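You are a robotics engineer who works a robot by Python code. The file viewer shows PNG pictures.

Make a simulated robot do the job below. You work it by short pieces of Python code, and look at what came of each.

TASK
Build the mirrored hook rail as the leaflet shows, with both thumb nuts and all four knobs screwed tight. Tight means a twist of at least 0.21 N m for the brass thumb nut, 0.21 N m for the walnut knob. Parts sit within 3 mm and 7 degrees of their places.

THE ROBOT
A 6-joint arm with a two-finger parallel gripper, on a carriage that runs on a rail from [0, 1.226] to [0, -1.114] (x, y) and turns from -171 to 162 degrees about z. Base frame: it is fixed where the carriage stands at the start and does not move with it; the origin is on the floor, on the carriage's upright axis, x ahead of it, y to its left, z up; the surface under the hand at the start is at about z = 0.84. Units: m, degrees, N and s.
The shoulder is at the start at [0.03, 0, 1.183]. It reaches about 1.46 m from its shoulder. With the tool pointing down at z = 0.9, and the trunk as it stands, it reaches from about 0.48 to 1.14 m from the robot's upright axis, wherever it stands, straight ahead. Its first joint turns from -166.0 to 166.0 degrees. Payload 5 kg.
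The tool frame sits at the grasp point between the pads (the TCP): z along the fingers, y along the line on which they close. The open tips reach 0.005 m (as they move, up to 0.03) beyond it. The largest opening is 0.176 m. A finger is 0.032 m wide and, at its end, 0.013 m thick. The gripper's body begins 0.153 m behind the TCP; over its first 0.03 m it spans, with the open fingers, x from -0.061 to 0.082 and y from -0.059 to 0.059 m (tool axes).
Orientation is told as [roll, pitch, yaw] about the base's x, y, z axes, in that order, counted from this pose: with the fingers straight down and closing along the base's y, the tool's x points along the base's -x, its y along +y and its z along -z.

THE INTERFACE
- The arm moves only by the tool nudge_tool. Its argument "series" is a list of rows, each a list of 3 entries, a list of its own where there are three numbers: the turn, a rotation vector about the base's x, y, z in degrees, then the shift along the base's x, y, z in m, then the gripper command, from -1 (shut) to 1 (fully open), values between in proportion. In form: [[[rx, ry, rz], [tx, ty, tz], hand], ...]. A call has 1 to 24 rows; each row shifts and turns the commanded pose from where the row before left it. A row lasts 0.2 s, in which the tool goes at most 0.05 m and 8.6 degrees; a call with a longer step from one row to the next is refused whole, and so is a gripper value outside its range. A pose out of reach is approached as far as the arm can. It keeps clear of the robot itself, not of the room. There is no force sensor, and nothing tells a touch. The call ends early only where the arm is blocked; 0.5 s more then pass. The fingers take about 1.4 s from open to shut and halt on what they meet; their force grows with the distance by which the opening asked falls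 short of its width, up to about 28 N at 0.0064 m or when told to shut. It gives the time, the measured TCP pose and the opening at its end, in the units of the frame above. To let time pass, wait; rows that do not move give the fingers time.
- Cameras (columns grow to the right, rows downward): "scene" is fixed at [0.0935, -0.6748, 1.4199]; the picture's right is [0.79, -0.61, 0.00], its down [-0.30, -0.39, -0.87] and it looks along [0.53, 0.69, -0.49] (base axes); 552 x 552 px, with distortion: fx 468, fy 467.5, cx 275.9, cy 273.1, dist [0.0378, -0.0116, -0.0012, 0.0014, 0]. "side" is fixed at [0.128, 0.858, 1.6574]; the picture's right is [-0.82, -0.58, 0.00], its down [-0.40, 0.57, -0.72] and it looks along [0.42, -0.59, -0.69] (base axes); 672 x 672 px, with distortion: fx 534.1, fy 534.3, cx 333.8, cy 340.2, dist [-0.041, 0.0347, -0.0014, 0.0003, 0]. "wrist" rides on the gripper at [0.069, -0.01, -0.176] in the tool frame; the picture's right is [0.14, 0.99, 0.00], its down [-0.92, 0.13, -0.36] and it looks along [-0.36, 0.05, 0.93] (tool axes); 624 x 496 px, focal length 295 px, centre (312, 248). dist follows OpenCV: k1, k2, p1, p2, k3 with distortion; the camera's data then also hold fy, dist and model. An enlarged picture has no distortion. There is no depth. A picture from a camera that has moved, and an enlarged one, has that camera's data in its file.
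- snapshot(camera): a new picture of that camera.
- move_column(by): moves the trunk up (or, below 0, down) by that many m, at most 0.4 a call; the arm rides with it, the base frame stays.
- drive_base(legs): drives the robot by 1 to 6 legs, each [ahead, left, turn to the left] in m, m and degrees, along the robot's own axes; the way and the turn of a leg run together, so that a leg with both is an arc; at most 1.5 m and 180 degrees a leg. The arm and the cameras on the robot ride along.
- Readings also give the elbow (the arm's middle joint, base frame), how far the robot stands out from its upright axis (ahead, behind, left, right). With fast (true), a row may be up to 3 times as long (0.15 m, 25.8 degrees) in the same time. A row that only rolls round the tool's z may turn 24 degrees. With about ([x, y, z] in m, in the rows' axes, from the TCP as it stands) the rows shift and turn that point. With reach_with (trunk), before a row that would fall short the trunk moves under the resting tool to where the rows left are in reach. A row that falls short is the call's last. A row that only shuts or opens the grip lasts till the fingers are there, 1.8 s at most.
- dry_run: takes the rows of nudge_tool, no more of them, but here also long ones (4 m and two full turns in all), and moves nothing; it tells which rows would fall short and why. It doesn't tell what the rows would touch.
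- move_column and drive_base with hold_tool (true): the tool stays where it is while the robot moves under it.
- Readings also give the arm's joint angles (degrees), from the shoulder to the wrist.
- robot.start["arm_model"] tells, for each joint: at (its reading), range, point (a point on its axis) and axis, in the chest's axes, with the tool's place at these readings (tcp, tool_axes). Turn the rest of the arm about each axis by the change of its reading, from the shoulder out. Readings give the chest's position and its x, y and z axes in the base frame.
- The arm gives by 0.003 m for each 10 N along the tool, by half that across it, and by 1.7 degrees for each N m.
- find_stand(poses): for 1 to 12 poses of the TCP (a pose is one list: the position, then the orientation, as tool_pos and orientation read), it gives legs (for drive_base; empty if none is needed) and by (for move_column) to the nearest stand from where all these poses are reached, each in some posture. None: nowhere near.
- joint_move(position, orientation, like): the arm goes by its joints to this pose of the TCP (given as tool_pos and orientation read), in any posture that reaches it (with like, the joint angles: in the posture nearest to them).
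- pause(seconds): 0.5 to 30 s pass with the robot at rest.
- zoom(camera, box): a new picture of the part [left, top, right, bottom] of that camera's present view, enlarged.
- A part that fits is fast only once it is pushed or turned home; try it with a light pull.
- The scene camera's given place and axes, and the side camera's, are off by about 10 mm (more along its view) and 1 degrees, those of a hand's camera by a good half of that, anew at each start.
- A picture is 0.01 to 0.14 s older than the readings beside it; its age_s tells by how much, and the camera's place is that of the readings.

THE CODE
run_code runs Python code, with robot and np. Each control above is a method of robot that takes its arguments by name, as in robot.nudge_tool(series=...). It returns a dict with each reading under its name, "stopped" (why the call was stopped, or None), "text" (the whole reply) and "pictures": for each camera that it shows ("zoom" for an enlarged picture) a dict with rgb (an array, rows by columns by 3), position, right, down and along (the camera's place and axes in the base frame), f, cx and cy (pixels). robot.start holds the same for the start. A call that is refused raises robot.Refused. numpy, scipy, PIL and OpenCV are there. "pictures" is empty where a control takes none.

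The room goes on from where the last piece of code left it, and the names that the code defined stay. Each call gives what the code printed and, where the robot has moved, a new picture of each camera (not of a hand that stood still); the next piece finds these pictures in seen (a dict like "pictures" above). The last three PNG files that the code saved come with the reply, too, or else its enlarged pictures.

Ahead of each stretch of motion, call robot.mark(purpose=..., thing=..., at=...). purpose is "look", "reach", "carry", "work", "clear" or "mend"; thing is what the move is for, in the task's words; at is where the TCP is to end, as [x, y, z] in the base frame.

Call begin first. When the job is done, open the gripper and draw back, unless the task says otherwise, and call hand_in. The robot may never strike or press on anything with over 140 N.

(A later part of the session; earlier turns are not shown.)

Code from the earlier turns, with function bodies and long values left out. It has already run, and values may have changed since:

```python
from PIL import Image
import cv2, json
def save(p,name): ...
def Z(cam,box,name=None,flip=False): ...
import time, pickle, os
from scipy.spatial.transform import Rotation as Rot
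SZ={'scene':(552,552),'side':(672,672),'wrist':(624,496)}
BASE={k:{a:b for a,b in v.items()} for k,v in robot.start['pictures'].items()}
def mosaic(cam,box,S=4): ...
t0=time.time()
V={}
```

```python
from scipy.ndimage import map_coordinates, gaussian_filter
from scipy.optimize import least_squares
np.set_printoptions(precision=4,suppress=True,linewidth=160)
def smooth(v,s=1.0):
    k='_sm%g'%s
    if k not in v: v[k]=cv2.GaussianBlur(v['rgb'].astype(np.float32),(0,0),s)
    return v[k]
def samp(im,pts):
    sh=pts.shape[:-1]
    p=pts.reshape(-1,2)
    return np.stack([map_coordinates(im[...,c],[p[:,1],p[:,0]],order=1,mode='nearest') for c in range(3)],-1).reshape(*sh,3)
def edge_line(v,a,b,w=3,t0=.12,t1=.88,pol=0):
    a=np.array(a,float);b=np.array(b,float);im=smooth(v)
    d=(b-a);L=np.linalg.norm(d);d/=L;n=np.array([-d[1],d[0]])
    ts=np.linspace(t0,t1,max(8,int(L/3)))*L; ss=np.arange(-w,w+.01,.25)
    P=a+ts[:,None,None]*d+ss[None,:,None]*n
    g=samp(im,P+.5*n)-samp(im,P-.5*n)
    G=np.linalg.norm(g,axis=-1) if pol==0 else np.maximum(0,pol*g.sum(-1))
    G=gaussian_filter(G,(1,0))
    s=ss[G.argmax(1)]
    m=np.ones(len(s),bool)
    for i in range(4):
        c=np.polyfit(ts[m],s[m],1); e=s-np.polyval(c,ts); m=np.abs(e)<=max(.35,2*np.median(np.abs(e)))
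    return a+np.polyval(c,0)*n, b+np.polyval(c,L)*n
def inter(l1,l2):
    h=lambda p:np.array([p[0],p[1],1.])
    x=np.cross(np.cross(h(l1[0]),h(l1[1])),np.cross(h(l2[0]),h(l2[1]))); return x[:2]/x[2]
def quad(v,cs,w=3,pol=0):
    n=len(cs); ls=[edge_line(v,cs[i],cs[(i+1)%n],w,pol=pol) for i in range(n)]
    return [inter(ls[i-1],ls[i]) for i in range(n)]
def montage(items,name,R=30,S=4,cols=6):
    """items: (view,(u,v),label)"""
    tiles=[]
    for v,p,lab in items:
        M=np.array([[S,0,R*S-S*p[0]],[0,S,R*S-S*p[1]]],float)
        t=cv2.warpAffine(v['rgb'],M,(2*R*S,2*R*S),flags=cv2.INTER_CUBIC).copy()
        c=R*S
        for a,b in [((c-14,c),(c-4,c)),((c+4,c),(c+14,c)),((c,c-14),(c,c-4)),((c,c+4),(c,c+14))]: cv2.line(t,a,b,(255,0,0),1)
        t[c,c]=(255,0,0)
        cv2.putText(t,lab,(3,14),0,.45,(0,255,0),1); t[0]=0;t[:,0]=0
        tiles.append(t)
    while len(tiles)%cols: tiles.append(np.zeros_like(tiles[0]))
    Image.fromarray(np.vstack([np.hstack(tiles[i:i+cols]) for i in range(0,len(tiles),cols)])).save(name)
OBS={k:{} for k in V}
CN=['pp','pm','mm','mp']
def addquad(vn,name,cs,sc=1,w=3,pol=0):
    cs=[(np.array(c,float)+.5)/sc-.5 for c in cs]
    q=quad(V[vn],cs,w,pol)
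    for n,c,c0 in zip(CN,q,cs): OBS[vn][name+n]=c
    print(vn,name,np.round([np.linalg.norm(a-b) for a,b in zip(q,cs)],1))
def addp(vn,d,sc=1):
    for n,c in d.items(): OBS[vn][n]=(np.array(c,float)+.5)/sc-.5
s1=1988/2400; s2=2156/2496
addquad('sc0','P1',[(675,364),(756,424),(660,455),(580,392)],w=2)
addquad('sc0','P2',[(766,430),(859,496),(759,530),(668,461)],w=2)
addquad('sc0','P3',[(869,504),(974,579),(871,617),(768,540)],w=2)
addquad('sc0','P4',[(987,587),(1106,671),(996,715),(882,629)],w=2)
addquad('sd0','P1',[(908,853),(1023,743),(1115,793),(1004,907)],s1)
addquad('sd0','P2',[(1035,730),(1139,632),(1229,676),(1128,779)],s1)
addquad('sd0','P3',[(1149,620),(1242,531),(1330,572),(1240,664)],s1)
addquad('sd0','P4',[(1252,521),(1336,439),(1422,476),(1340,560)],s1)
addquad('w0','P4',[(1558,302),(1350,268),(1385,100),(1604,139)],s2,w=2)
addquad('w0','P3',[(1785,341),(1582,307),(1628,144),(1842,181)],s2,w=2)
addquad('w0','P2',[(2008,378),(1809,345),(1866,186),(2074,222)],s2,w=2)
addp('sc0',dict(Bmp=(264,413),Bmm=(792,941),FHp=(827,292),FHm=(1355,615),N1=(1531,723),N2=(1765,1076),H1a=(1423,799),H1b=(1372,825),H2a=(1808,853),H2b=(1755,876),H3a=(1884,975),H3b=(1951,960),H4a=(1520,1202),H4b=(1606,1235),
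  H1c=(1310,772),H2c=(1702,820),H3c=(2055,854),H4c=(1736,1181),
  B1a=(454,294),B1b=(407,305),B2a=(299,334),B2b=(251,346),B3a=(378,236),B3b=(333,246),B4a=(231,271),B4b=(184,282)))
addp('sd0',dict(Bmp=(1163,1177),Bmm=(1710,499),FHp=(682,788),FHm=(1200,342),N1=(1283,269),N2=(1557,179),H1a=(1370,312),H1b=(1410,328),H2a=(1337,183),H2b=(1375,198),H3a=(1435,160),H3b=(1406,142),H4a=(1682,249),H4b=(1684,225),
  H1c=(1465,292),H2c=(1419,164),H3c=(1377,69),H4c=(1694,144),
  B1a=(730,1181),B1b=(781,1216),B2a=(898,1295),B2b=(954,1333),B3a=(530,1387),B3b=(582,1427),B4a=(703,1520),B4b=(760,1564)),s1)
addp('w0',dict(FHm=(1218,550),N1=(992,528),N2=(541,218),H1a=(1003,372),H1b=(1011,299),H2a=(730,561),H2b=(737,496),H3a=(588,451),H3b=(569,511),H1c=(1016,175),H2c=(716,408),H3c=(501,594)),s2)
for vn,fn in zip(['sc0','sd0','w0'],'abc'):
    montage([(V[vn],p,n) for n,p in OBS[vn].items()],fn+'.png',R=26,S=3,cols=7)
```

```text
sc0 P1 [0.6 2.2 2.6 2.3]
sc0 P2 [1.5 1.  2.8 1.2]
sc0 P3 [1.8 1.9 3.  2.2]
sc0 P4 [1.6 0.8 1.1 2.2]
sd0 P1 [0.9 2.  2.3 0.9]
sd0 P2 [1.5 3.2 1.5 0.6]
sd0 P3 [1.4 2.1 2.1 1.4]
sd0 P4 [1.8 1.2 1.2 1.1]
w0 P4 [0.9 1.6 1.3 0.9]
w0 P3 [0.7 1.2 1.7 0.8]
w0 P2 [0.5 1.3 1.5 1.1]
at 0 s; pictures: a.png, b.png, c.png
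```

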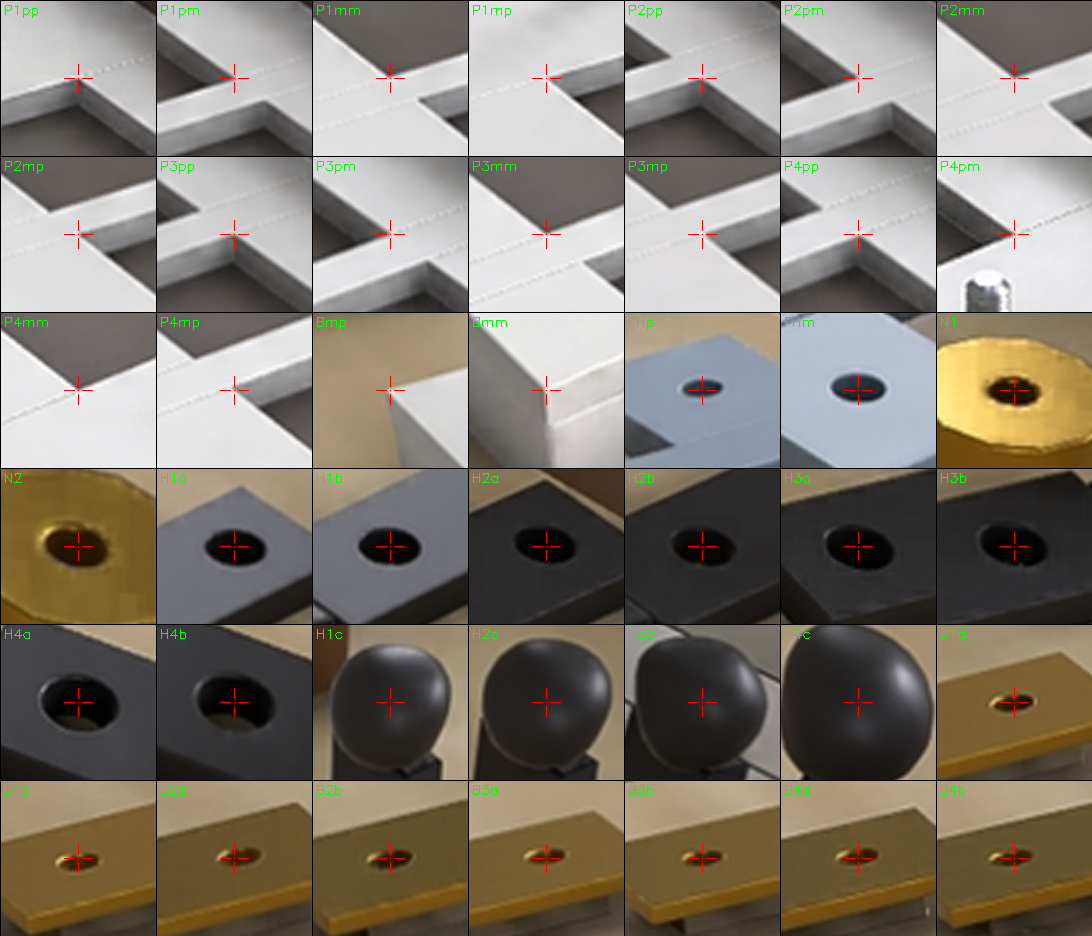

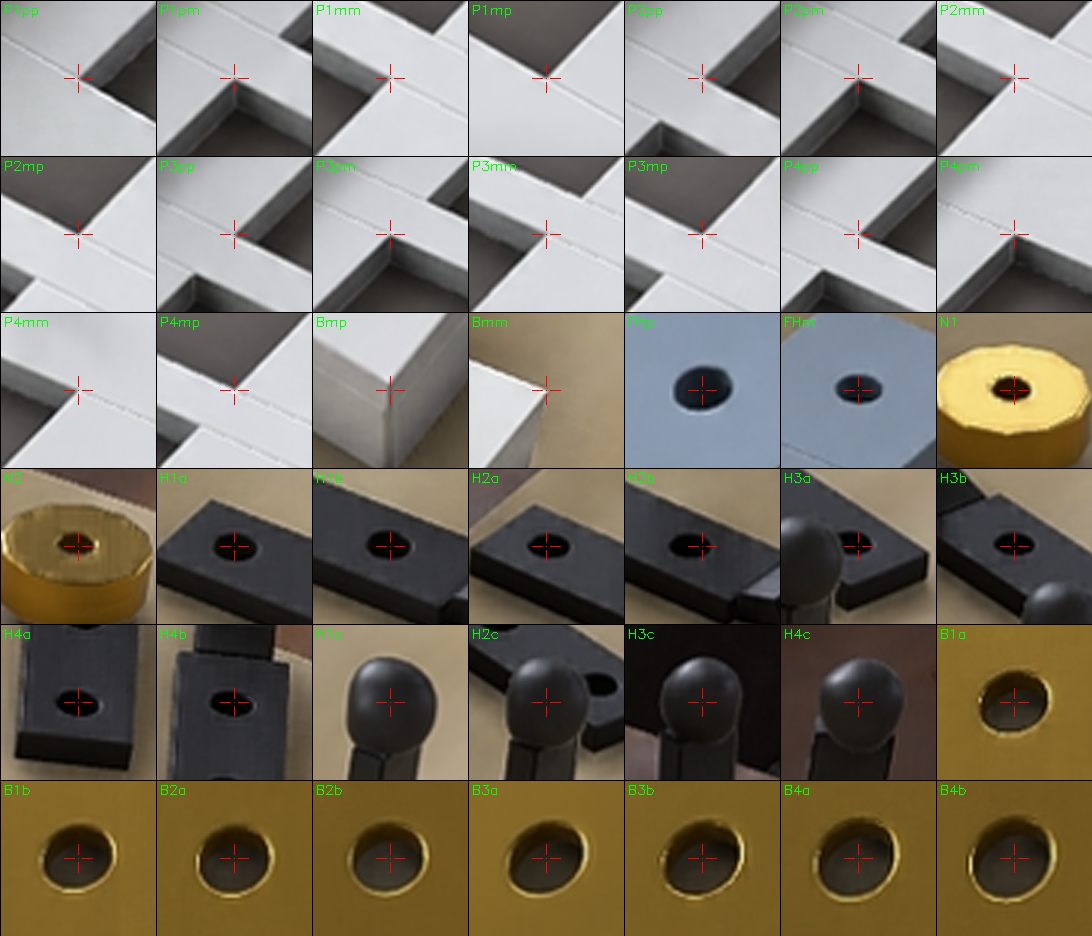

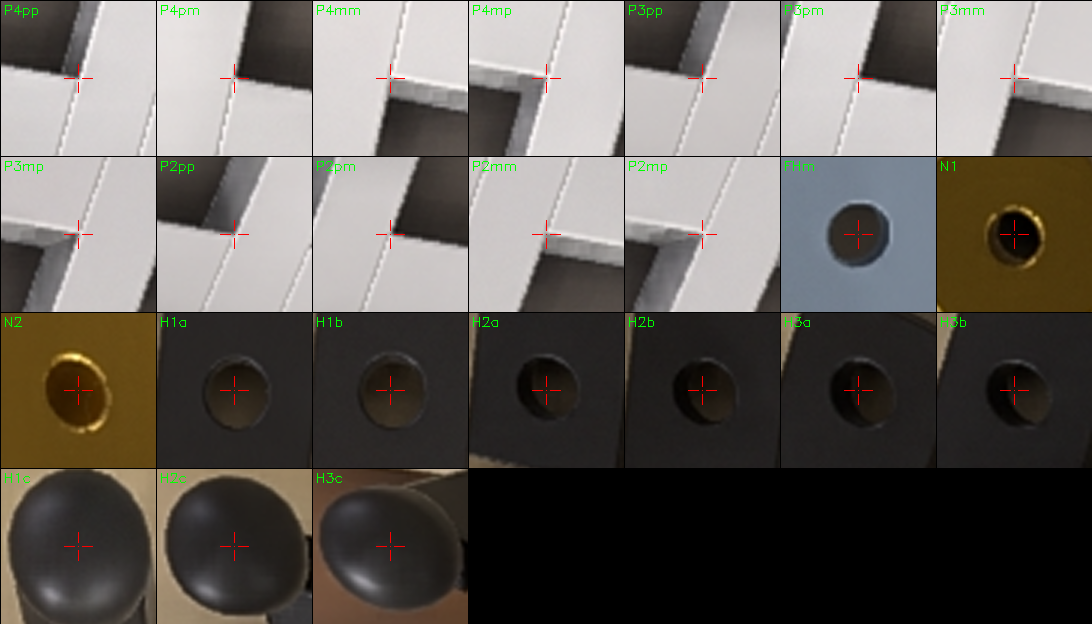

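```python
addquad('sd0','M1',[(373,997),(517,877),(601,931),(459,1056)],s1,w=2)
addquad('sd0','M2',[(515,1098),(657,966),(748,1024),(607,1160)],s1,w=2)
addquad('sd0','M3',[(131,1203),(299,1061),(385,1124),(217,1271)],s1,w=2)
addquad('sd0','M4',[(274,1319),(441,1164),(535,1234),(369,1393)],s1,w=2)
addquad('sc0','M1',[(736,207),(801,251),(718,272),(652,228)],w=2)
addquad('sc0','M2',[(603,240),(668,287),(581,310),(516,264)],w=2)
addquad('sc0','M3',[(636,150),(698,189),(621,208),(560,168)],w=2)
addquad('sc0','M4',[(509,180),(569,222),(489,241),(429,199)],w=2)
addp('sc0',dict(Spt=(598,324),Spb=(599,356),Smt=(1097,686),Smb=(1097,725),T1t=(487,382),T1b=(490,422),D1t=(436,415),D1b=(437,437),T2t=(596,473),T2b=(600,514),D2t=(543,510),D2b=(545,533),T3t=(724,578),T3b=(727,622),D3t=(669,619),D3b=(670,644),T4t=(877,703),T4b=(878,750),D4t=(817,749),D4b=(818,775)))
addp('sd0',dict(Spt=(908,895),Spb=(911,924),Smt=(1409,401),Smb=(1407,428),T1t=(1104,917),T1b=(1105,949),D1t=(1156,961),D1b=(1156,978),T2t=(1255,754),T2b=(1254,786),D2t=(1304,793),D2b=(1303,811),T3t=(1386,610),T3b=(1384,643),D3t=(1433,648),D3b=(1432,665),T4t=(1502,485),T4b=(1499,517),D4t=(1546,519),D4b=(1545,537)),s1)
for vn,fn in zip(['sc0','sd0'],'ab'):
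    montage([(V[vn],p,n) for n,p in OBS[vn].items() if n[0] in 'MSTD'],fn+'.png',R=20,S=4,cols=7)

CAL={'scene':np.zeros(6),'side':np.zeros(6),'wrist':np.zeros(6)}
VN={}   # per view correction
def Rn(v):
    R=np.stack([v['right'],v['down'],v['along']],1); U,_,Wt=np.linalg.svd(R); return U@Wt
def campose(v,c=None,e=None):
    if '_R' not in v: v['_R']=Rn(v)
    R=v['_R']; c=CAL[v['cam']] if c is None else c
    p=v['position']+R@c[3:]; R2=R@Rot.from_rotvec(c[:3]).as_matrix()
    if e is None: e=v.get('e')
    if e is not None:
        p=p+e[3:]; R2=Rot.from_rotvec(e[:3]).as_matrix()@R2
    return R2,p
def proj(v,X,c=None,e=None):
    R,p=campose(v,c,e); Y=(np.asarray(X,float)-p)@R
    return np.stack([v['f']*Y[...,0]/Y[...,2]+v['cx'],v['f']*Y[...,1]/Y[...,2]+v['cy']],-1)
def ray(v,uv):
    R,p=campose(v); d=R@np.array([(uv[0]-v['cx'])/v['f'],(uv[1]-v['cy'])/v['f'],1]); return p,d/np.linalg.norm(d)
def onz(v,uv,z):
    p,d=ray(v,uv); return p+d*(z-p[2])/d[2]
def tri(obs):
    A=np.zeros((3,3));b=np.zeros(3)
    for v,uv in obs:
        p,d=ray(v,uv); M=np.eye(3)-np.outer(d,d); A+=M;b+=M@p
    return np.linalg.solve(A,b)
from scipy.sparse import lil_matrix
PT={}
def BA(verbose=True,sp=0.0004,sr=0.0006,groups=None,thr=2.5):
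    names=sorted({n for o in OBS.values() for n in o if sum(n in oo for oo in OBS.values())>=2})
    idx={n:i for i,n in enumerate(names)}
    wv=[k for k in OBS if V[k]['cam']=='wrist' and OBS[k]]
    X0=np.array([PT[n] if n in PT else tri([(V[k],o[n]) for k,o in OBS.items() if n in o]) for n in names])
    cams=['scene','side','wrist']
    x0=np.concatenate([CAL[c] for c in cams]+[V[k].get('e',np.zeros(6)) for k in wv]+[X0.ravel()])
    o0=18+6*len(wv)
    per={k:([idx[n] for n in o if n in idx],np.array([o[n] for n in o if n in idx]),[n for n in o if n in idx]) for k,o in OBS.items() if any(n in idx for n in o)}
    G=[[idx[n] for n in names if n[0]=='P' or n in('Bmp','Bmm')],[idx[n] for n in names if n[0]=='M'],[idx[n] for n in names if n[0]=='B' and n[1] in '1234'],[idx[n] for n in names if n[0]=='H' and n[2] in 'ab']]
    def sig(n): return 2.0 if (n[0] in 'STD' or (n[0]=='H' and n[2]=='c')) else 1.0
    SG={k:np.array([sig(n) for n in per[k][2]])[:,None]*V[k].get('sig',.8) for k in per}
    def res(x,raw=False):
        X=x[o0:].reshape(-1,3); out=[];rw={}
        for k,(ii,uv,nn) in per.items():
            v=V[k]; c=x[6*cams.index(v['cam']):][:6]
            e=x[18+6*wv.index(k):][:6] if k in wv else np.zeros(6)
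            r=proj(v,X[ii],c,e)-uv; rw[k]=r; out.append((r/SG[k]).ravel())
        if raw: return rw
        out.append(x[0:6]/np.array([.012]*3+[.007,.007,.012]));out.append(x[6:12]/np.array([.012]*3+[.007,.007,.012]));out.append(x[12:18]/np.array([.007]*3+[.004,.004,.006]))
        out.append((x[18:o0].reshape(-1,6)/np.array([sr]*3+[sp]*3)).ravel())
        for g in G:
            if g: out.append((X[g,2]-X[g,2].mean())/.0002)
        return np.concatenate(out)
    s=least_squares(res,x0,x_scale=1e-3,loss='soft_l1',f_scale=2.0,max_nfev=30)
    x=s.x
    for i,c in enumerate(cams): CAL[c]=x[6*i:6*i+6].copy()
    for i,k in enumerate(wv): V[k]['e']=x[18+6*i:24+6*i].copy()
    for n in names: PT[n]=x[o0:].reshape(-1,3)[idx[n]].copy()
    sd=np.sqrt(np.diag(np.linalg.inv(s.jac.T@s.jac)))
    if verbose:
        for i,c in enumerate(cams): print(c,np.degrees(CAL[c][:3]).round(2),(CAL[c][3:]*1e3).round(1),'+-',np.degrees(sd[6*i:6*i+3]).round(2),(sd[6*i+3:6*i+6]*1e3).round(1))
        for k,r in res(x,True).items():
            e=np.linalg.norm(r,axis=1); print(k,len(e),'rms %.2f'%np.sqrt((e**2).mean()),[(n,round(a,1)) for n,a in zip(per[k][2],e) if a>thr], (np.degrees(V[k]['e'][:3]).round(3),(V[k]['e'][3:]*1e3).round(2)) if k in wv else '')
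        print('sd P2pp',sd[o0+3*idx['P2pp']:][:3]*1e3)
t0=time.time();BA();print(time.time()-t0)
for n in sorted(PT): print(n,PT[n])
```

```text
sd0 M1 [2.5 2.1 1.9 2.4]
sd0 M2 [2.3 1.2 1.6 2. ]
sd0 M3 [2.  2.  2.3 2.3]
sd0 M4 [2.1 0.5 2.2 3.3]
sc0 M1 [5.7 2.1 2.5 2.2]
sc0 M2 [3.4 2.2 2.  2.1]
sc0 M3 [0.7 2.5 1.  1.9]
sc0 M4 [1.7 2.4 3.3 1.8]
scene [ 0.23 -0.15 -0.22] [-4.5  3.  11.8] +- [0.07 0.21 0.12] [4.7 4.5 7.4]
side [0.62 0.38 0.38] [ 4.   0.8 -2.5] +- [0.09 0.17 0.17] [5.4 5.  8.9]
wrist [ 0.33  0.02 -0.05] [-1.1  2.4 -1.4] +- [0.24 0.12 0.22] [3.6 3.6 4.5]
sc0 78 rms 0.63 [] 
sd0 78 rms 0.58 [('H2b', np.float64(2.9))] 
w0 24 rms 0.40 [] (array([-0.   ,  0.002,  0.   ]), array([ 0.02, -0.01,  0.01]))
sd P2pp [4.0007 4.2952 5.266 ]
2.707507371902466
B1a [0.5648 0.5451 0.8606]
B1b [0.5362 0.5455 0.8607]
B2a [0.4736 0.5457 0.8606]
B2b [0.4453 0.5458 0.8606]
B3a [0.5652 0.6562 0.8605]
B3b [0.5368 0.6564 0.8606]
B4a [0.4741 0.6566 0.8606]
B4b [0.4459 0.6567 0.8606]
Bmm [ 0.4137 -0.0804  0.8685]
Bmp [0.4157 0.4453 0.8685]
D1b [0.4757 0.3644 0.8695]
D1t [0.4761 0.3641 0.8814]
D2b [0.4754 0.2429 0.8689]
D2t [0.4756 0.2426 0.8813]
D3b [0.4747 0.1214 0.869 ]
D3t [0.4753 0.1216 0.8812]
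D4b [0.4742 0.     0.869 ]
D4t [0.4748 0.0002 0.8813]
FHm [ 0.7274 -0.04    0.8691]
FHp [0.7292 0.4009 0.869 ]
H1a [ 0.669  -0.1429  0.8545]
H1b [ 0.6408 -0.1429  0.8544]
H1c [ 0.6054 -0.1426  0.8951]
H2a [ 0.7641 -0.2578  0.8543]
H2b [ 0.7351 -0.2553  0.8545]
H2c [ 0.7005 -0.2516  0.8945]
H3a [ 0.7257 -0.3205  0.8545]
H3b [ 0.7526 -0.3298  0.8544]
H3c [ 0.7863 -0.3415  0.8939]
H4a [ 0.54   -0.3172  0.8544]
H4b [ 0.5511 -0.3434  0.8545]
H4c [ 0.566  -0.3755  0.8942]
M1mm [0.7048 0.4816 0.8608]
M1mp [0.7048 0.5671 0.8609]
M1pm [0.7604 0.4809 0.8609]
M1pp [0.7608 0.567  0.8609]
M2mm [0.6136 0.482  0.8609]
M2mp [0.6142 0.5676 0.8608]
M2pm [0.6695 0.4815 0.8608]
M2pp [0.6696 0.5674 0.8609]
M3mm [0.705  0.6079 0.8608]
M3mp [0.7054 0.6936 0.861 ]
M3pm [0.761  0.6072 0.8608]
M3pp [0.761  0.6931 0.8609]
M4mm [0.6137 0.6083 0.8608]
M4mp [0.6145 0.694  0.8609]
M4pm [0.6696 0.6079 0.8608]
M4pp [0.6702 0.6936 0.8609]
N1 [ 0.7326 -0.1403  0.8637]
N2 [ 0.6399 -0.333   0.8634]
P1mm [0.5565 0.2832 0.8685]
P1mp [0.5568 0.3706 0.8685]
P1pm [0.6135 0.283  0.8686]
P1pp [0.614  0.3703 0.8685]
P2mm [0.5561 0.1862 0.8685]
P2mp [0.5564 0.2736 0.8685]
P2pm [0.6132 0.1859 0.8685]
P2pp [0.6136 0.2733 0.8685]
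P3mm [0.5557 0.0892 0.8685]
P3mp [0.556  0.1766 0.8685]
P3pm [0.6128 0.0888 0.8686]
P3pp [0.6131 0.1762 0.8686]
P4mm [ 0.5552 -0.008   0.8685]
P4mp [0.5557 0.0794 0.8685]
P4pm [ 0.6124 -0.0083  0.8685]
P4pp [0.6127 0.0792 0.8686]
Smb [ 0.5836 -0.0393  0.8692]
Smt [ 0.5837 -0.0392  0.8883]
Spb [0.5853 0.4023 0.8688]
Spt [0.586  0.4012 0.8878]
T1b [0.5041 0.364  0.8693]
T1t [0.5046 0.3636 0.8915]
T2b [0.5036 0.2429 0.8693]
T2t [0.5038 0.2427 0.8914]
T3b [0.503  0.1217 0.8694]
T3t [0.5034 0.1214 0.8919]
T4b [ 0.5025 -0.0001  0.8692]
T4t [ 0.5031 -0.0001  0.8916]
at 0 s; pictures: a.png, b.png
```

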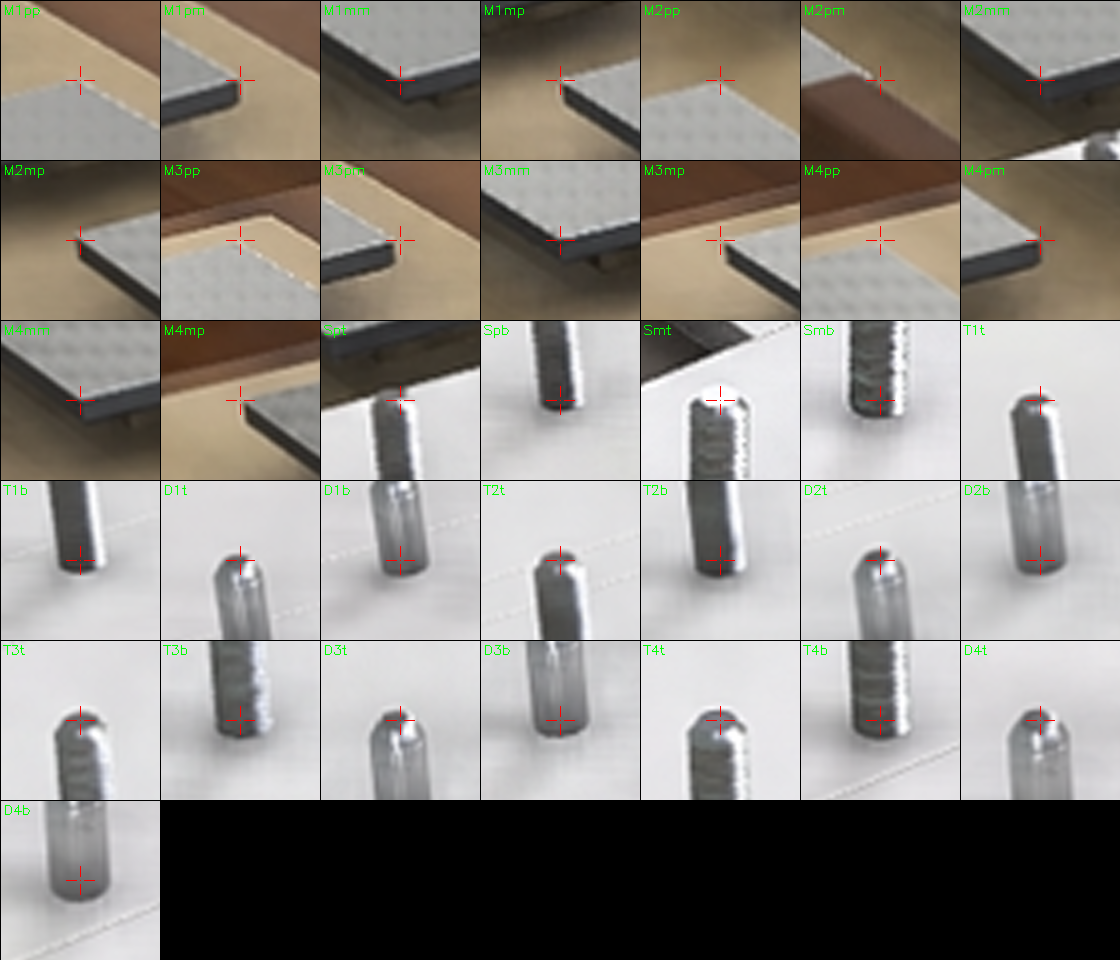

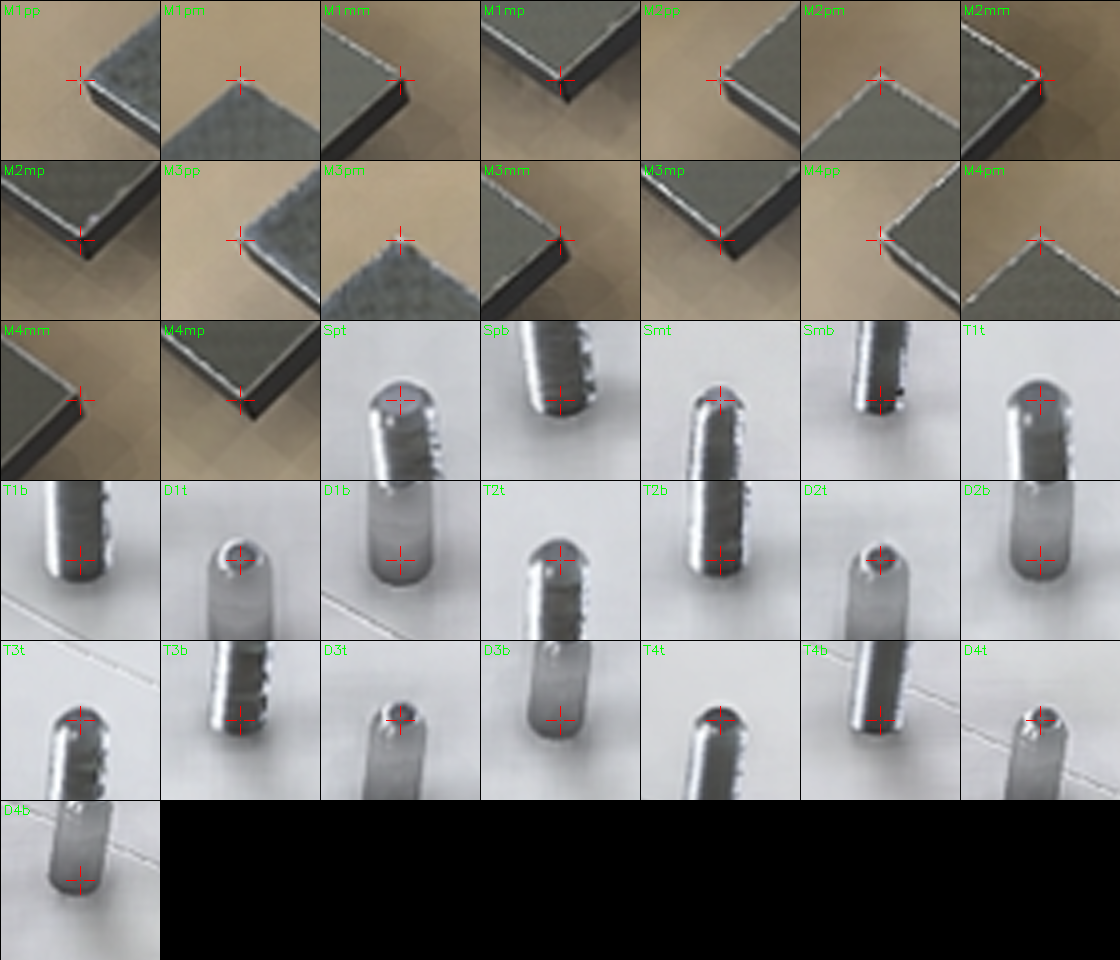

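```python
V['sc0g']=mosaic('scene',[320,60,470,200],5)
V['sd0g']=mosaic('side',[285,60,400,175],6)
save(V['sc0g'],'a.png');save(V['sd0g'],'b.png')
```

```text
at 0 s; pictures: a.png, b.png
```

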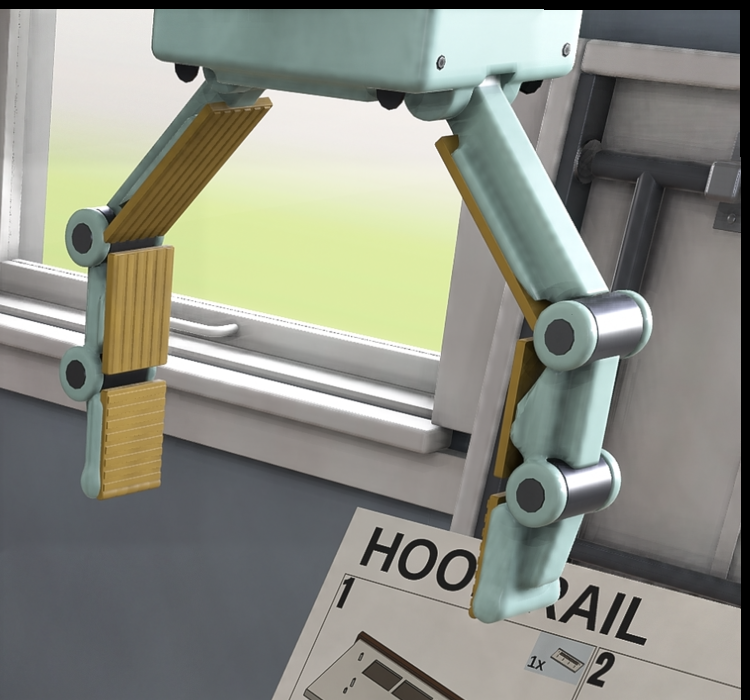

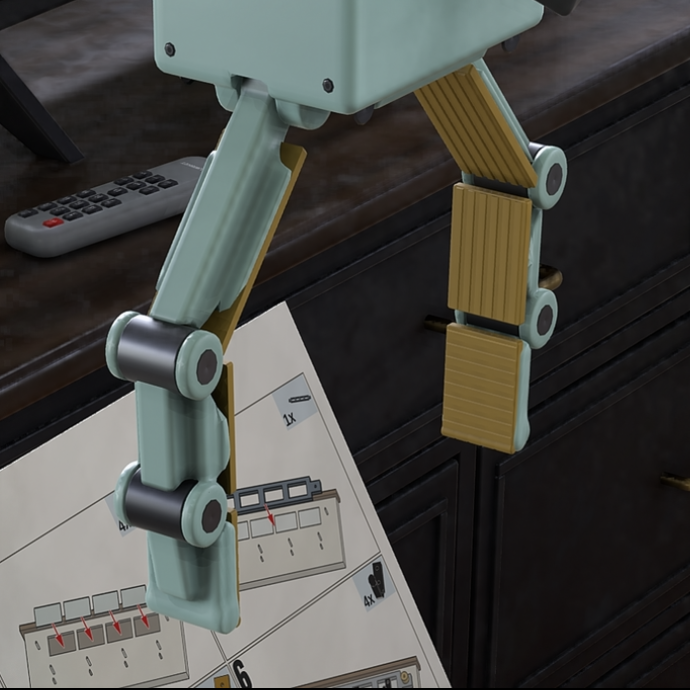

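```python
OBS['sc0g']={};OBS['sd0g']={}
addp('sc0g',dict(Jp1=(82,237),Jp2=(75,374),Jm1=(560,335),Jm2=(531,496),Gprn=(107,391),Gprf=(165,381),Gptn=(102,498),Gptf=(160,487)))
addp('sd0g',dict(Jp1=(207,367),Jp2=(212,514),Jm1=(554,179),Jm2=(545,320),Gmrn=(518,340),Gmrf=(447,323),Gmtn=(513,453),Gmtf=(442,436)))
addp('w0',dict(Jm2=(256,724),Jp2=(1760,931),Jp1=(2083,1148),Gmtn=(549,685),Gmtf=(556,853),Gmrn=(386,742),Gmrf=(414,942),Gptn=(1516,823),Gptf=(1469,972),Gprn=(1640,915),Gprf=(1572,1091)),s2)
montage([(V[vn],p,n) for vn in ['sc0g','sd0g'] for n,p in OBS[vn].items()],'a.png',R=26,S=3,cols=8)
montage([(V['w0'],p,n) for n,p in OBS['w0'].items() if n[0] in 'JG'],'b.png',R=100,S=1,cols=6)
for n in sorted({n for k in ['sc0g','sd0g'] for n in OBS[k]}):
    ob=[(V[k],o[n]) for k,o in OBS.items() if n in o]
    X=tri(ob); print(n,((X-V['w0']['pos'])*1e3).round(1),[np.round(proj(v,X)-u,1) for v,u in ob])
```

```text
Gmrf [  13.8 -100.2   38.8] [array([-0.3, -0.7]), array([-0.3, -0.1])]
Gmrn [ -17.5 -101.2   38.8] [array([0.3, 0.4]), array([ 0.2, -0. ])]
Gmtf [ 14.9 -99.6  -4.4] [array([-2.1, -4.6]), array([-2.1, -0.4])]
Gmtn [-18.  -99.   -3.3] [array([-2.6, -4.1]), array([-1.8, -0. ])]
Gprf [15.5 82.7 38.1] [array([-3.6,  1.6]), array([-1.3, -0.2])]
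Gprn [-16.4  82.5  38.8] [array([-4.4,  1.6]), array([-1.4, -0.4])]
Gptf [15.8 80.9 -3.6] [array([-2.5,  1.3]), array([-1.2, -0.1])]
Gptn [-16.5  80.6  -2.6] [array([-1.4,  0.7]), array([-0.6, -0.1])]
Jm1 [ -19.4 -118.    93.2] [array([-1.2,  2.4]), array([-0.3, -2.3])]
Jm2 [ -19.1 -116.7   42.1] [array([-2.8, -2.5]), array([-0.7,  1.1]), array([-1.2, -0.9])]
Jp1 [-18.4  99.3  93.2] [array([-6.9, -6.3]), array([-1.1,  0.8]), array([-1.5, -2.8])]
Jp2 [-18.5  98.   42.8] [array([-3.9, -3.4]), array([-0.6, -0.6]), array([-1.2, -0.6])]
at 0 s; pictures: a.png, b.png
```

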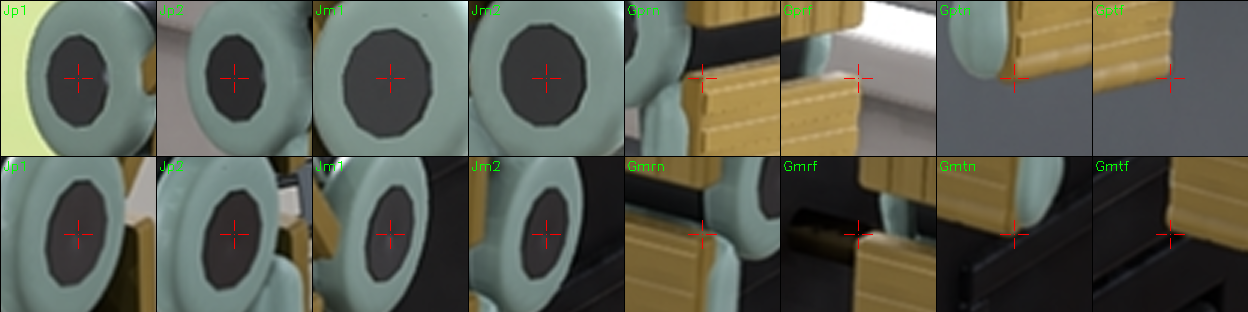

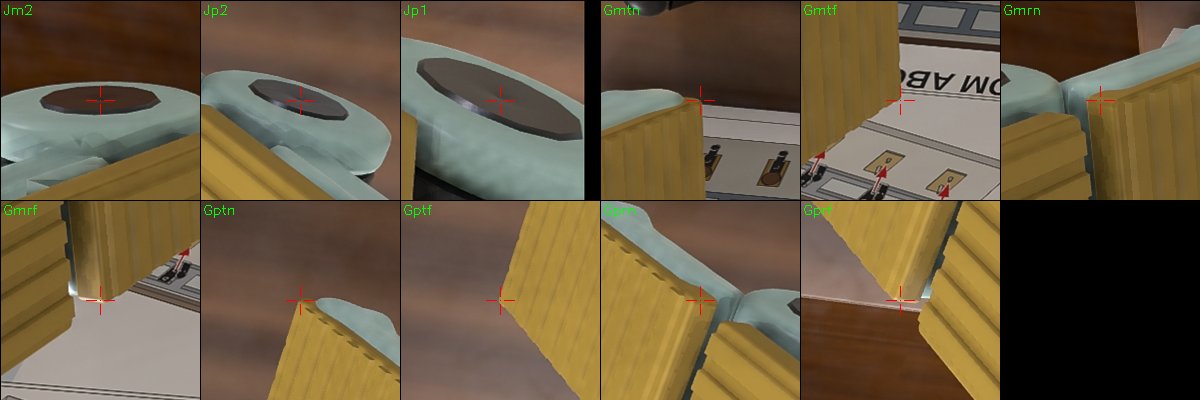

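```python
EXTRA=[]
FLAT=[lambda n:n[0]=='P' or n in('Bmp','Bmm'),lambda n:n[0]=='M',lambda n:n[0]=='B' and n[1] in '1234',lambda n:n[0]=='H' and n[2] in 'ab']
def sig(n):
    if n[0]=='G': return 4.
    if n[0]=='J': return 2.
    return 2.0 if (n[0] in 'STD' or (n[0]=='H' and n[2]=='c')) else 1.0
def BA(verbose=True,sp=0.0005,sr=0.0008,thr=3,show=None):
    names=sorted({n for o in OBS.values() for n in o if sum(n in oo for oo in OBS.values())>=2})
    idx={n:i for i,n in enumerate(names)}
    wv=[k for k in OBS if V[k]['cam']=='wrist' and OBS[k]]
    X0=np.array([PT[n] if n in PT else tri([(V[k],o[n]) for k,o in OBS.items() if n in o]) for n in names])
    cams=['scene','side','wrist']
    x0=np.concatenate([CAL[c] for c in cams]+[V[k].get('e',np.zeros(6)) for k in wv]+[X0.ravel()])
    o0=18+6*len(wv)
    per={k:([idx[n] for n in o if n in idx],np.array([o[n] for n in o if n in idx]),[n for n in o if n in idx]) for k,o in OBS.items() if any(n in idx for n in o)}
    G=[[idx[n] for n in names if f(n)] for f in FLAT]
    SG={k:np.array([sig(n) for n in per[k][2]])[:,None]*V[k].get('sig',.8) for k in per}
    def res(x,raw=False):
        X=x[o0:].reshape(-1,3); out=[];rw={}
        E={k:x[18+6*i:24+6*i] for i,k in enumerate(wv)}
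        for k,(ii,uv,nn) in per.items():
            v=V[k]; c=x[6*cams.index(v['cam']):][:6]
            r=proj(v,X[ii],c,E.get(k,np.zeros(6)))-uv; rw[k]=r; out.append((r/SG[k]).ravel())
        if raw: return rw
        out.append(x[0:6]/np.array([.012]*3+[.007,.007,.012]));out.append(x[6:12]/np.array([.012]*3+[.007,.007,.012]));out.append(x[12:18]/np.array([.007]*3+[.004,.004,.006]))
        out.append((x[18:o0].reshape(-1,6)/np.array([sr]*3+[sp]*3)).ravel())
        for g in G:
            if g: out.append((X[g,2]-X[g,2].mean())/.0002)
        for f in EXTRA: out.append(np.atleast_1d(f(lambda *n:X[[idx[a] for a in n]],E)))
        return np.concatenate(out)
    s=least_squares(res,x0,x_scale=1e-3,loss='soft_l1',f_scale=2.0,max_nfev=30)
    x=s.x
    for i,c in enumerate(cams): CAL[c]=x[6*i:6*i+6].copy()
    for i,k in enumerate(wv): V[k]['e']=x[18+6*i:24+6*i].copy()
    for n in names: PT[n]=x[o0:].reshape(-1,3)[idx[n]].copy()
    sd=np.sqrt(np.diag(np.linalg.inv(s.jac.T@s.jac)))
    if verbose:
        for i,c in enumerate(cams): print(c,np.degrees(CAL[c][:3]).round(2),(CAL[c][3:]*1e3).round(1),'+-',np.degrees(sd[6*i:6*i+3]).round(2),(sd[6*i+3:6*i+6]*1e3).round(1))
        for k,r in res(x,True).items():
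            if show and k not in show: continue
            e=np.linalg.norm(r,axis=1); print(k,len(e),'rms %.2f'%np.sqrt((e**2).mean()),[(n,float(round(a,1))) for n,a in zip(per[k][2],e) if a>thr*sig(n)], (np.degrees(V[k]['e'][:3]).round(3),(V[k]['e'][3:]*1e3).round(2)) if k in wv else '')
        print('sd P2pp',sd[o0+3*idx['P2pp']:][:3]*1e3)
def ex0(g,E):
    p=V['w0']['pos']
    J=g('Jp1','Jp2','Jm1','Jm2'); Gs=g('Gprn','Gprf','Gptn','Gptf','Gmrn','Gmrf','Gmtn','Gmtf'); T=g('Gptn','Gptf','Gmtn','Gmtf')
    return np.array([(J[:,1].mean()-p[1])/.0007,(Gs[:,0].mean()-p[0])/.0007,(T[:,2].mean()-p[2]+.0045)/.001])
EXTRA.append(ex0)
BA()
for n in sorted(PT):
    if n[0] in 'JG': print(n,((PT[n]-V['w0']['pos'])*1e3).round(1))
def ctr(n): return np.mean([PT[n+c] for c in CN],0)
def qyaw(n):
    d=PT[n+'pp']+PT[n+'mp']-PT[n+'pm']-PT[n+'mm']; e=PT[n+'pp']-PT[n+'mp']+PT[n+'pm']-PT[n+'mm']
    return np.degrees(np.arctan2(-d[0],d[1])),np.degrees(np.arctan2(e[1],e[0])),np.linalg.norm(d)/2,np.linalg.norm(e)/2
for n in ['M1','M2','M3','M4','P1','P2','P3','P4']: print(n,ctr(n),np.round(qyaw(n),4))

# ---------- motion
R0=np.diag([-1.,1,-1])
ST=dict(pos=np.array(robot.start['tool_pos']),ori=np.array(robot.start['orientation']),grip=1.0,r=robot.start)
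LOG=[]
def hand(w): return float(np.clip(2*w/0.176-1,-1,1))
def upd(r,quiet=False):
    ST['pos']=np.array(r['tool_pos']);ST['ori']=np.array(r['orientation']);ST['r']=r
    LOG.append((r['time_s'],r['tool_pos'],r['orientation'],r['grip_width']))
    if not quiet: print('t',r['time_s'],'pos',r['tool_pos'],'ori',r['orientation'],'w',r['grip_width'],'j',r['joint angles'],'STOPPED '+str(r['stopped']) if r['stopped'] else '')
    return r
def rounded(pts,rad):
    pts=[np.array(p,float) for p in pts]; out=[pts[0]]
    for a,b,c in zip(pts,pts[1:],pts[2:]):
        la=np.linalg.norm(b-a);lc=np.linalg.norm(c-b)
        p=b+(a-b)/la*min(rad,la*.5); q=b+(c-b)/lc*min(rad,lc*.5)
        for t in np.linspace(0,1,12): out.append((1-t)**2*p+2*t*(1-t)*b+t*t*q)
    out.append(pts[-1]); return np.array(out)
def rows_for(pts,dyaw=0,grip=None,v=.045,v0=.012,v1=.006,acc=.016,rad=.05,tilt=(0,0),win=(0.1,.9),gat=0.0,wmax=8.4):
    """pts: absolute way points, the first is the present place"""
    P=rounded(pts,rad); s=np.r_[0,np.cumsum(np.linalg.norm(np.diff(P,axis=0),axis=1))]; L=s[-1]
    for n in range(1,200):
        i=np.arange(n); cap=np.minimum(np.minimum(v0+acc*i,v1+acc*.6*(n-1-i)),v)
        u=(np.arange(n+1)/n-win[0])/(win[1]-win[0]); u=np.clip(u,0,1); a=.3
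        f=np.where(u<a,u*u/(2*a),np.where(u>1-a,1-a-(1-u)**2/(2*a),u-a/2))/(1-a)
        if cap.sum()>=L and np.abs(np.diff(f)*dyaw).max()<=wmax: break
    ss=np.r_[0,np.cumsum(cap)]*L/cap.sum()
    Q=np.stack([np.interp(ss,s,P[:,k]) for k in range(3)],1)
    g0=ST['grip']; g=g0 if grip is None else grip
    return [[[float(tilt[0]*df),float(tilt[1]*df),float(dyaw*df)],[float(x) for x in d],float(g if k/n>=gat else g0)] for k,(d,df) in enumerate(zip(np.diff(Q,axis=0),np.diff(f)))]
def run(rows,quiet=False,**kw):
    for i in range(0,len(rows),24):
        r=robot.nudge_tool(series=rows[i:i+24],**kw); ST['grip']=rows[i:i+24][-1][2]; upd(r,quiet)
        if r['stopped']: print(r['text']); break
    return r
def mark(p,t,at): robot.mark(purpose=p,thing=t,at=[float(a) for a in at])
tgt=ctr('M1')+[0,0,.09]
rows=rows_for([ST['pos'],[tgt[0],tgt[1]-.02,1.02],tgt],dyaw=89.7,grip=hand(.070),rad=.12)
print(len(rows)); print(robot.dry_run(series=rows)['text'])
```

```text
scene [ 0.31 -0.34 -0.34] [-5.4  1.3 21.6] +- [0.05 0.2  0.12] [3.5 2.1 6.8]
side [0.52 0.27 0.2 ] [ 1.   3.3 -5.5] +- [0.07 0.16 0.16] [4.4 3.7 9.1]
wrist [ 0.29  0.17 -0.17] [6.5 3.8 1.1] +- [0.09 0.1  0.21] [1. 1. 2.]
sc0 78 rms 0.63 [] 
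sd0 78 rms 0.58 [] 
w0 35 rms 0.42 [] (array([0.001, 0.004, 0.003]), array([0.04, 0.09, 0.01]))
sc0g 8 rms 0.87 [] 
sd0g 8 rms 1.49 [] 
sd P2pp [2.0709 3.0007 2.567 ]
Gmrf [ 15.  -91.   37.8]
Gmrn [-16.4 -91.9  38.1]
Gmtf [ 16.7 -90.2  -5.3]
Gmtn [-16.3 -89.6  -4. ]
Gprf [16.  91.3 36.9]
Gprn [-15.8  91.2  37.5]
Gptf [16.3 89.5 -4.7]
Gptn [-15.8  89.1  -3.8]
Jm1 [ -17.3 -108.5   91.9]
Jm2 [ -17.5 -107.4   40.9]
Jp1 [-17.1 108.1  91.8]
Jp2 [-17.4 106.7  41.6]
M1 [0.7321 0.5322 0.8607] [ 0.02   -0.1319  0.0857  0.0557]
M2 [0.6413 0.5323 0.8607] [-0.0595 -0.1335  0.0856  0.0555]
M3 [0.7321 0.6583 0.8607] [ 0.0531 -0.4027  0.0857  0.0557]
M4 [0.6412 0.6585 0.8607] [-0.2757 -0.1607  0.0857  0.0557]
P1 [0.5856 0.3344 0.8682] [-0.0897  0.0352  0.0873  0.057 ]
P2 [0.5855 0.2375 0.8682] [-0.0677 -0.0354  0.0873  0.057 ]
P3 [0.5854 0.1406 0.8682] [-0.0487 -0.1156  0.0872  0.057 ]
P4 [0.5853 0.0437 0.8682] [-0.0796  0.0082  0.0873  0.057 ]
20
every row is in reach
at 0 s; pictures: scene, wrist, side
```

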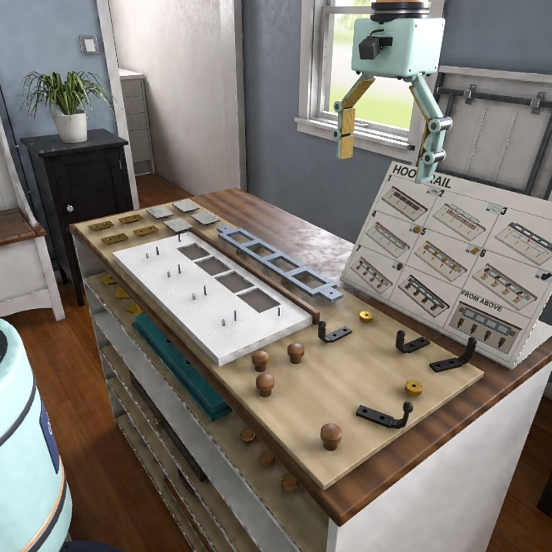

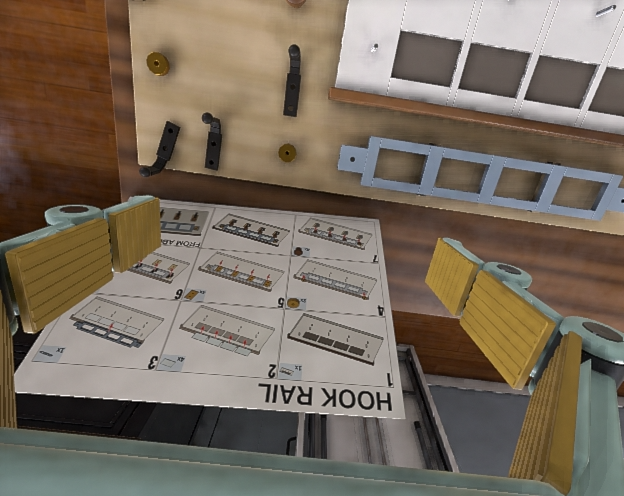

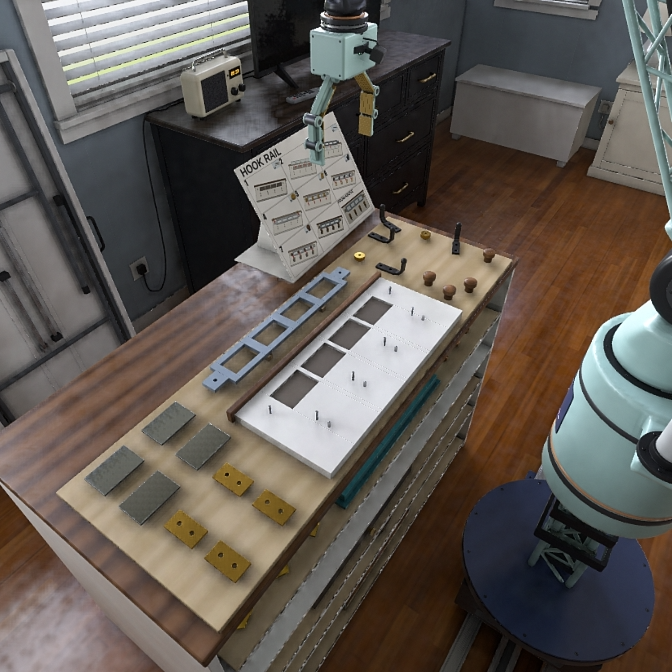

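```python
mark('reach','mirror',ctr('M1')+[0,0,.027])
rows=rows_for([ST['pos'],[tgt[0],tgt[1]-.02,1.02],tgt],dyaw=90,grip=hand(.070),rad=.12)
r=run(rows); print(tgt); print(r['text'])
def wview(name,box=(0,0,624,420),S=4):
    v=mosaic('wrist',list(box),S); v['pos']=ST['pos'].copy(); v['ori']=ST['ori'].copy(); v['w']=ST['r']['grip_width']; V[name]=v; OBS[name]={}
    return v
v=wview('w1'); print(v['position'],v['right'],v['down'],v['along'])
def show(v,name,sc=.5,pts=None):
    im=cv2.resize(v['rgb'],None,fx=sc,fy=sc,interpolation=cv2.INTER_AREA)
    if pts is not None:
        for X in pts:
            u=(proj(v,X)+.5)*sc-.5
            if np.all(np.abs(u)<1e4): cv2.drawMarker(im,(int(round(u[0])),int(round(u[1]))),(255,0,0),cv2.MARKER_CROSS,7,1)
    Image.fromarray(im).save(name)
show(v,'a.png',.5,[p for n,p in PT.items() if n[0] not in 'GJ'])
```

```text
t 4.5 pos [0.7323, 0.5339, 0.9512] ori [0.1, 0.1, 90.2] w 0.0701 j [-37.2, 48.3, 0.0, 86.2, 0.0, 45.7, -52.8] 
[0.7321 0.5322 0.9507]
time_s: 4.5
tool_pos: [0.7323, 0.5339, 0.9512]
orientation: [0.1, 0.1, 90.2]
grip_width: 0.0701
joint angles: [-37.2, 48.3, 0.0, 86.2, 0.0, 45.7, -52.8]
elbow: [0.4389, 0.3098, 1.5799]
joints allow a turn about the tool's z of: [220.0, -120.0]
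trunk travel left (down, up): [-0.15, 0.2]
robot x, y, heading: [-0.0018, 0.0026, 0.0]
stands out: [0.805, 0.247, 1.457, 1.344]
chest position: [-0.0011, -0.0001, 1.182]
chest axes: [[1.0, 0.0, 0.0], [0.0, 1.0, 0.0], [0.0, 0.0, 1.0]]
[0.7417 0.4658 1.1269] [-0.9901 -0.1403  0.0023] [-0.1299  0.923   0.3622] [-0.0529  0.3583 -0.932 ]
at 4 s; pictures: scene, wrist, side, a.png
```

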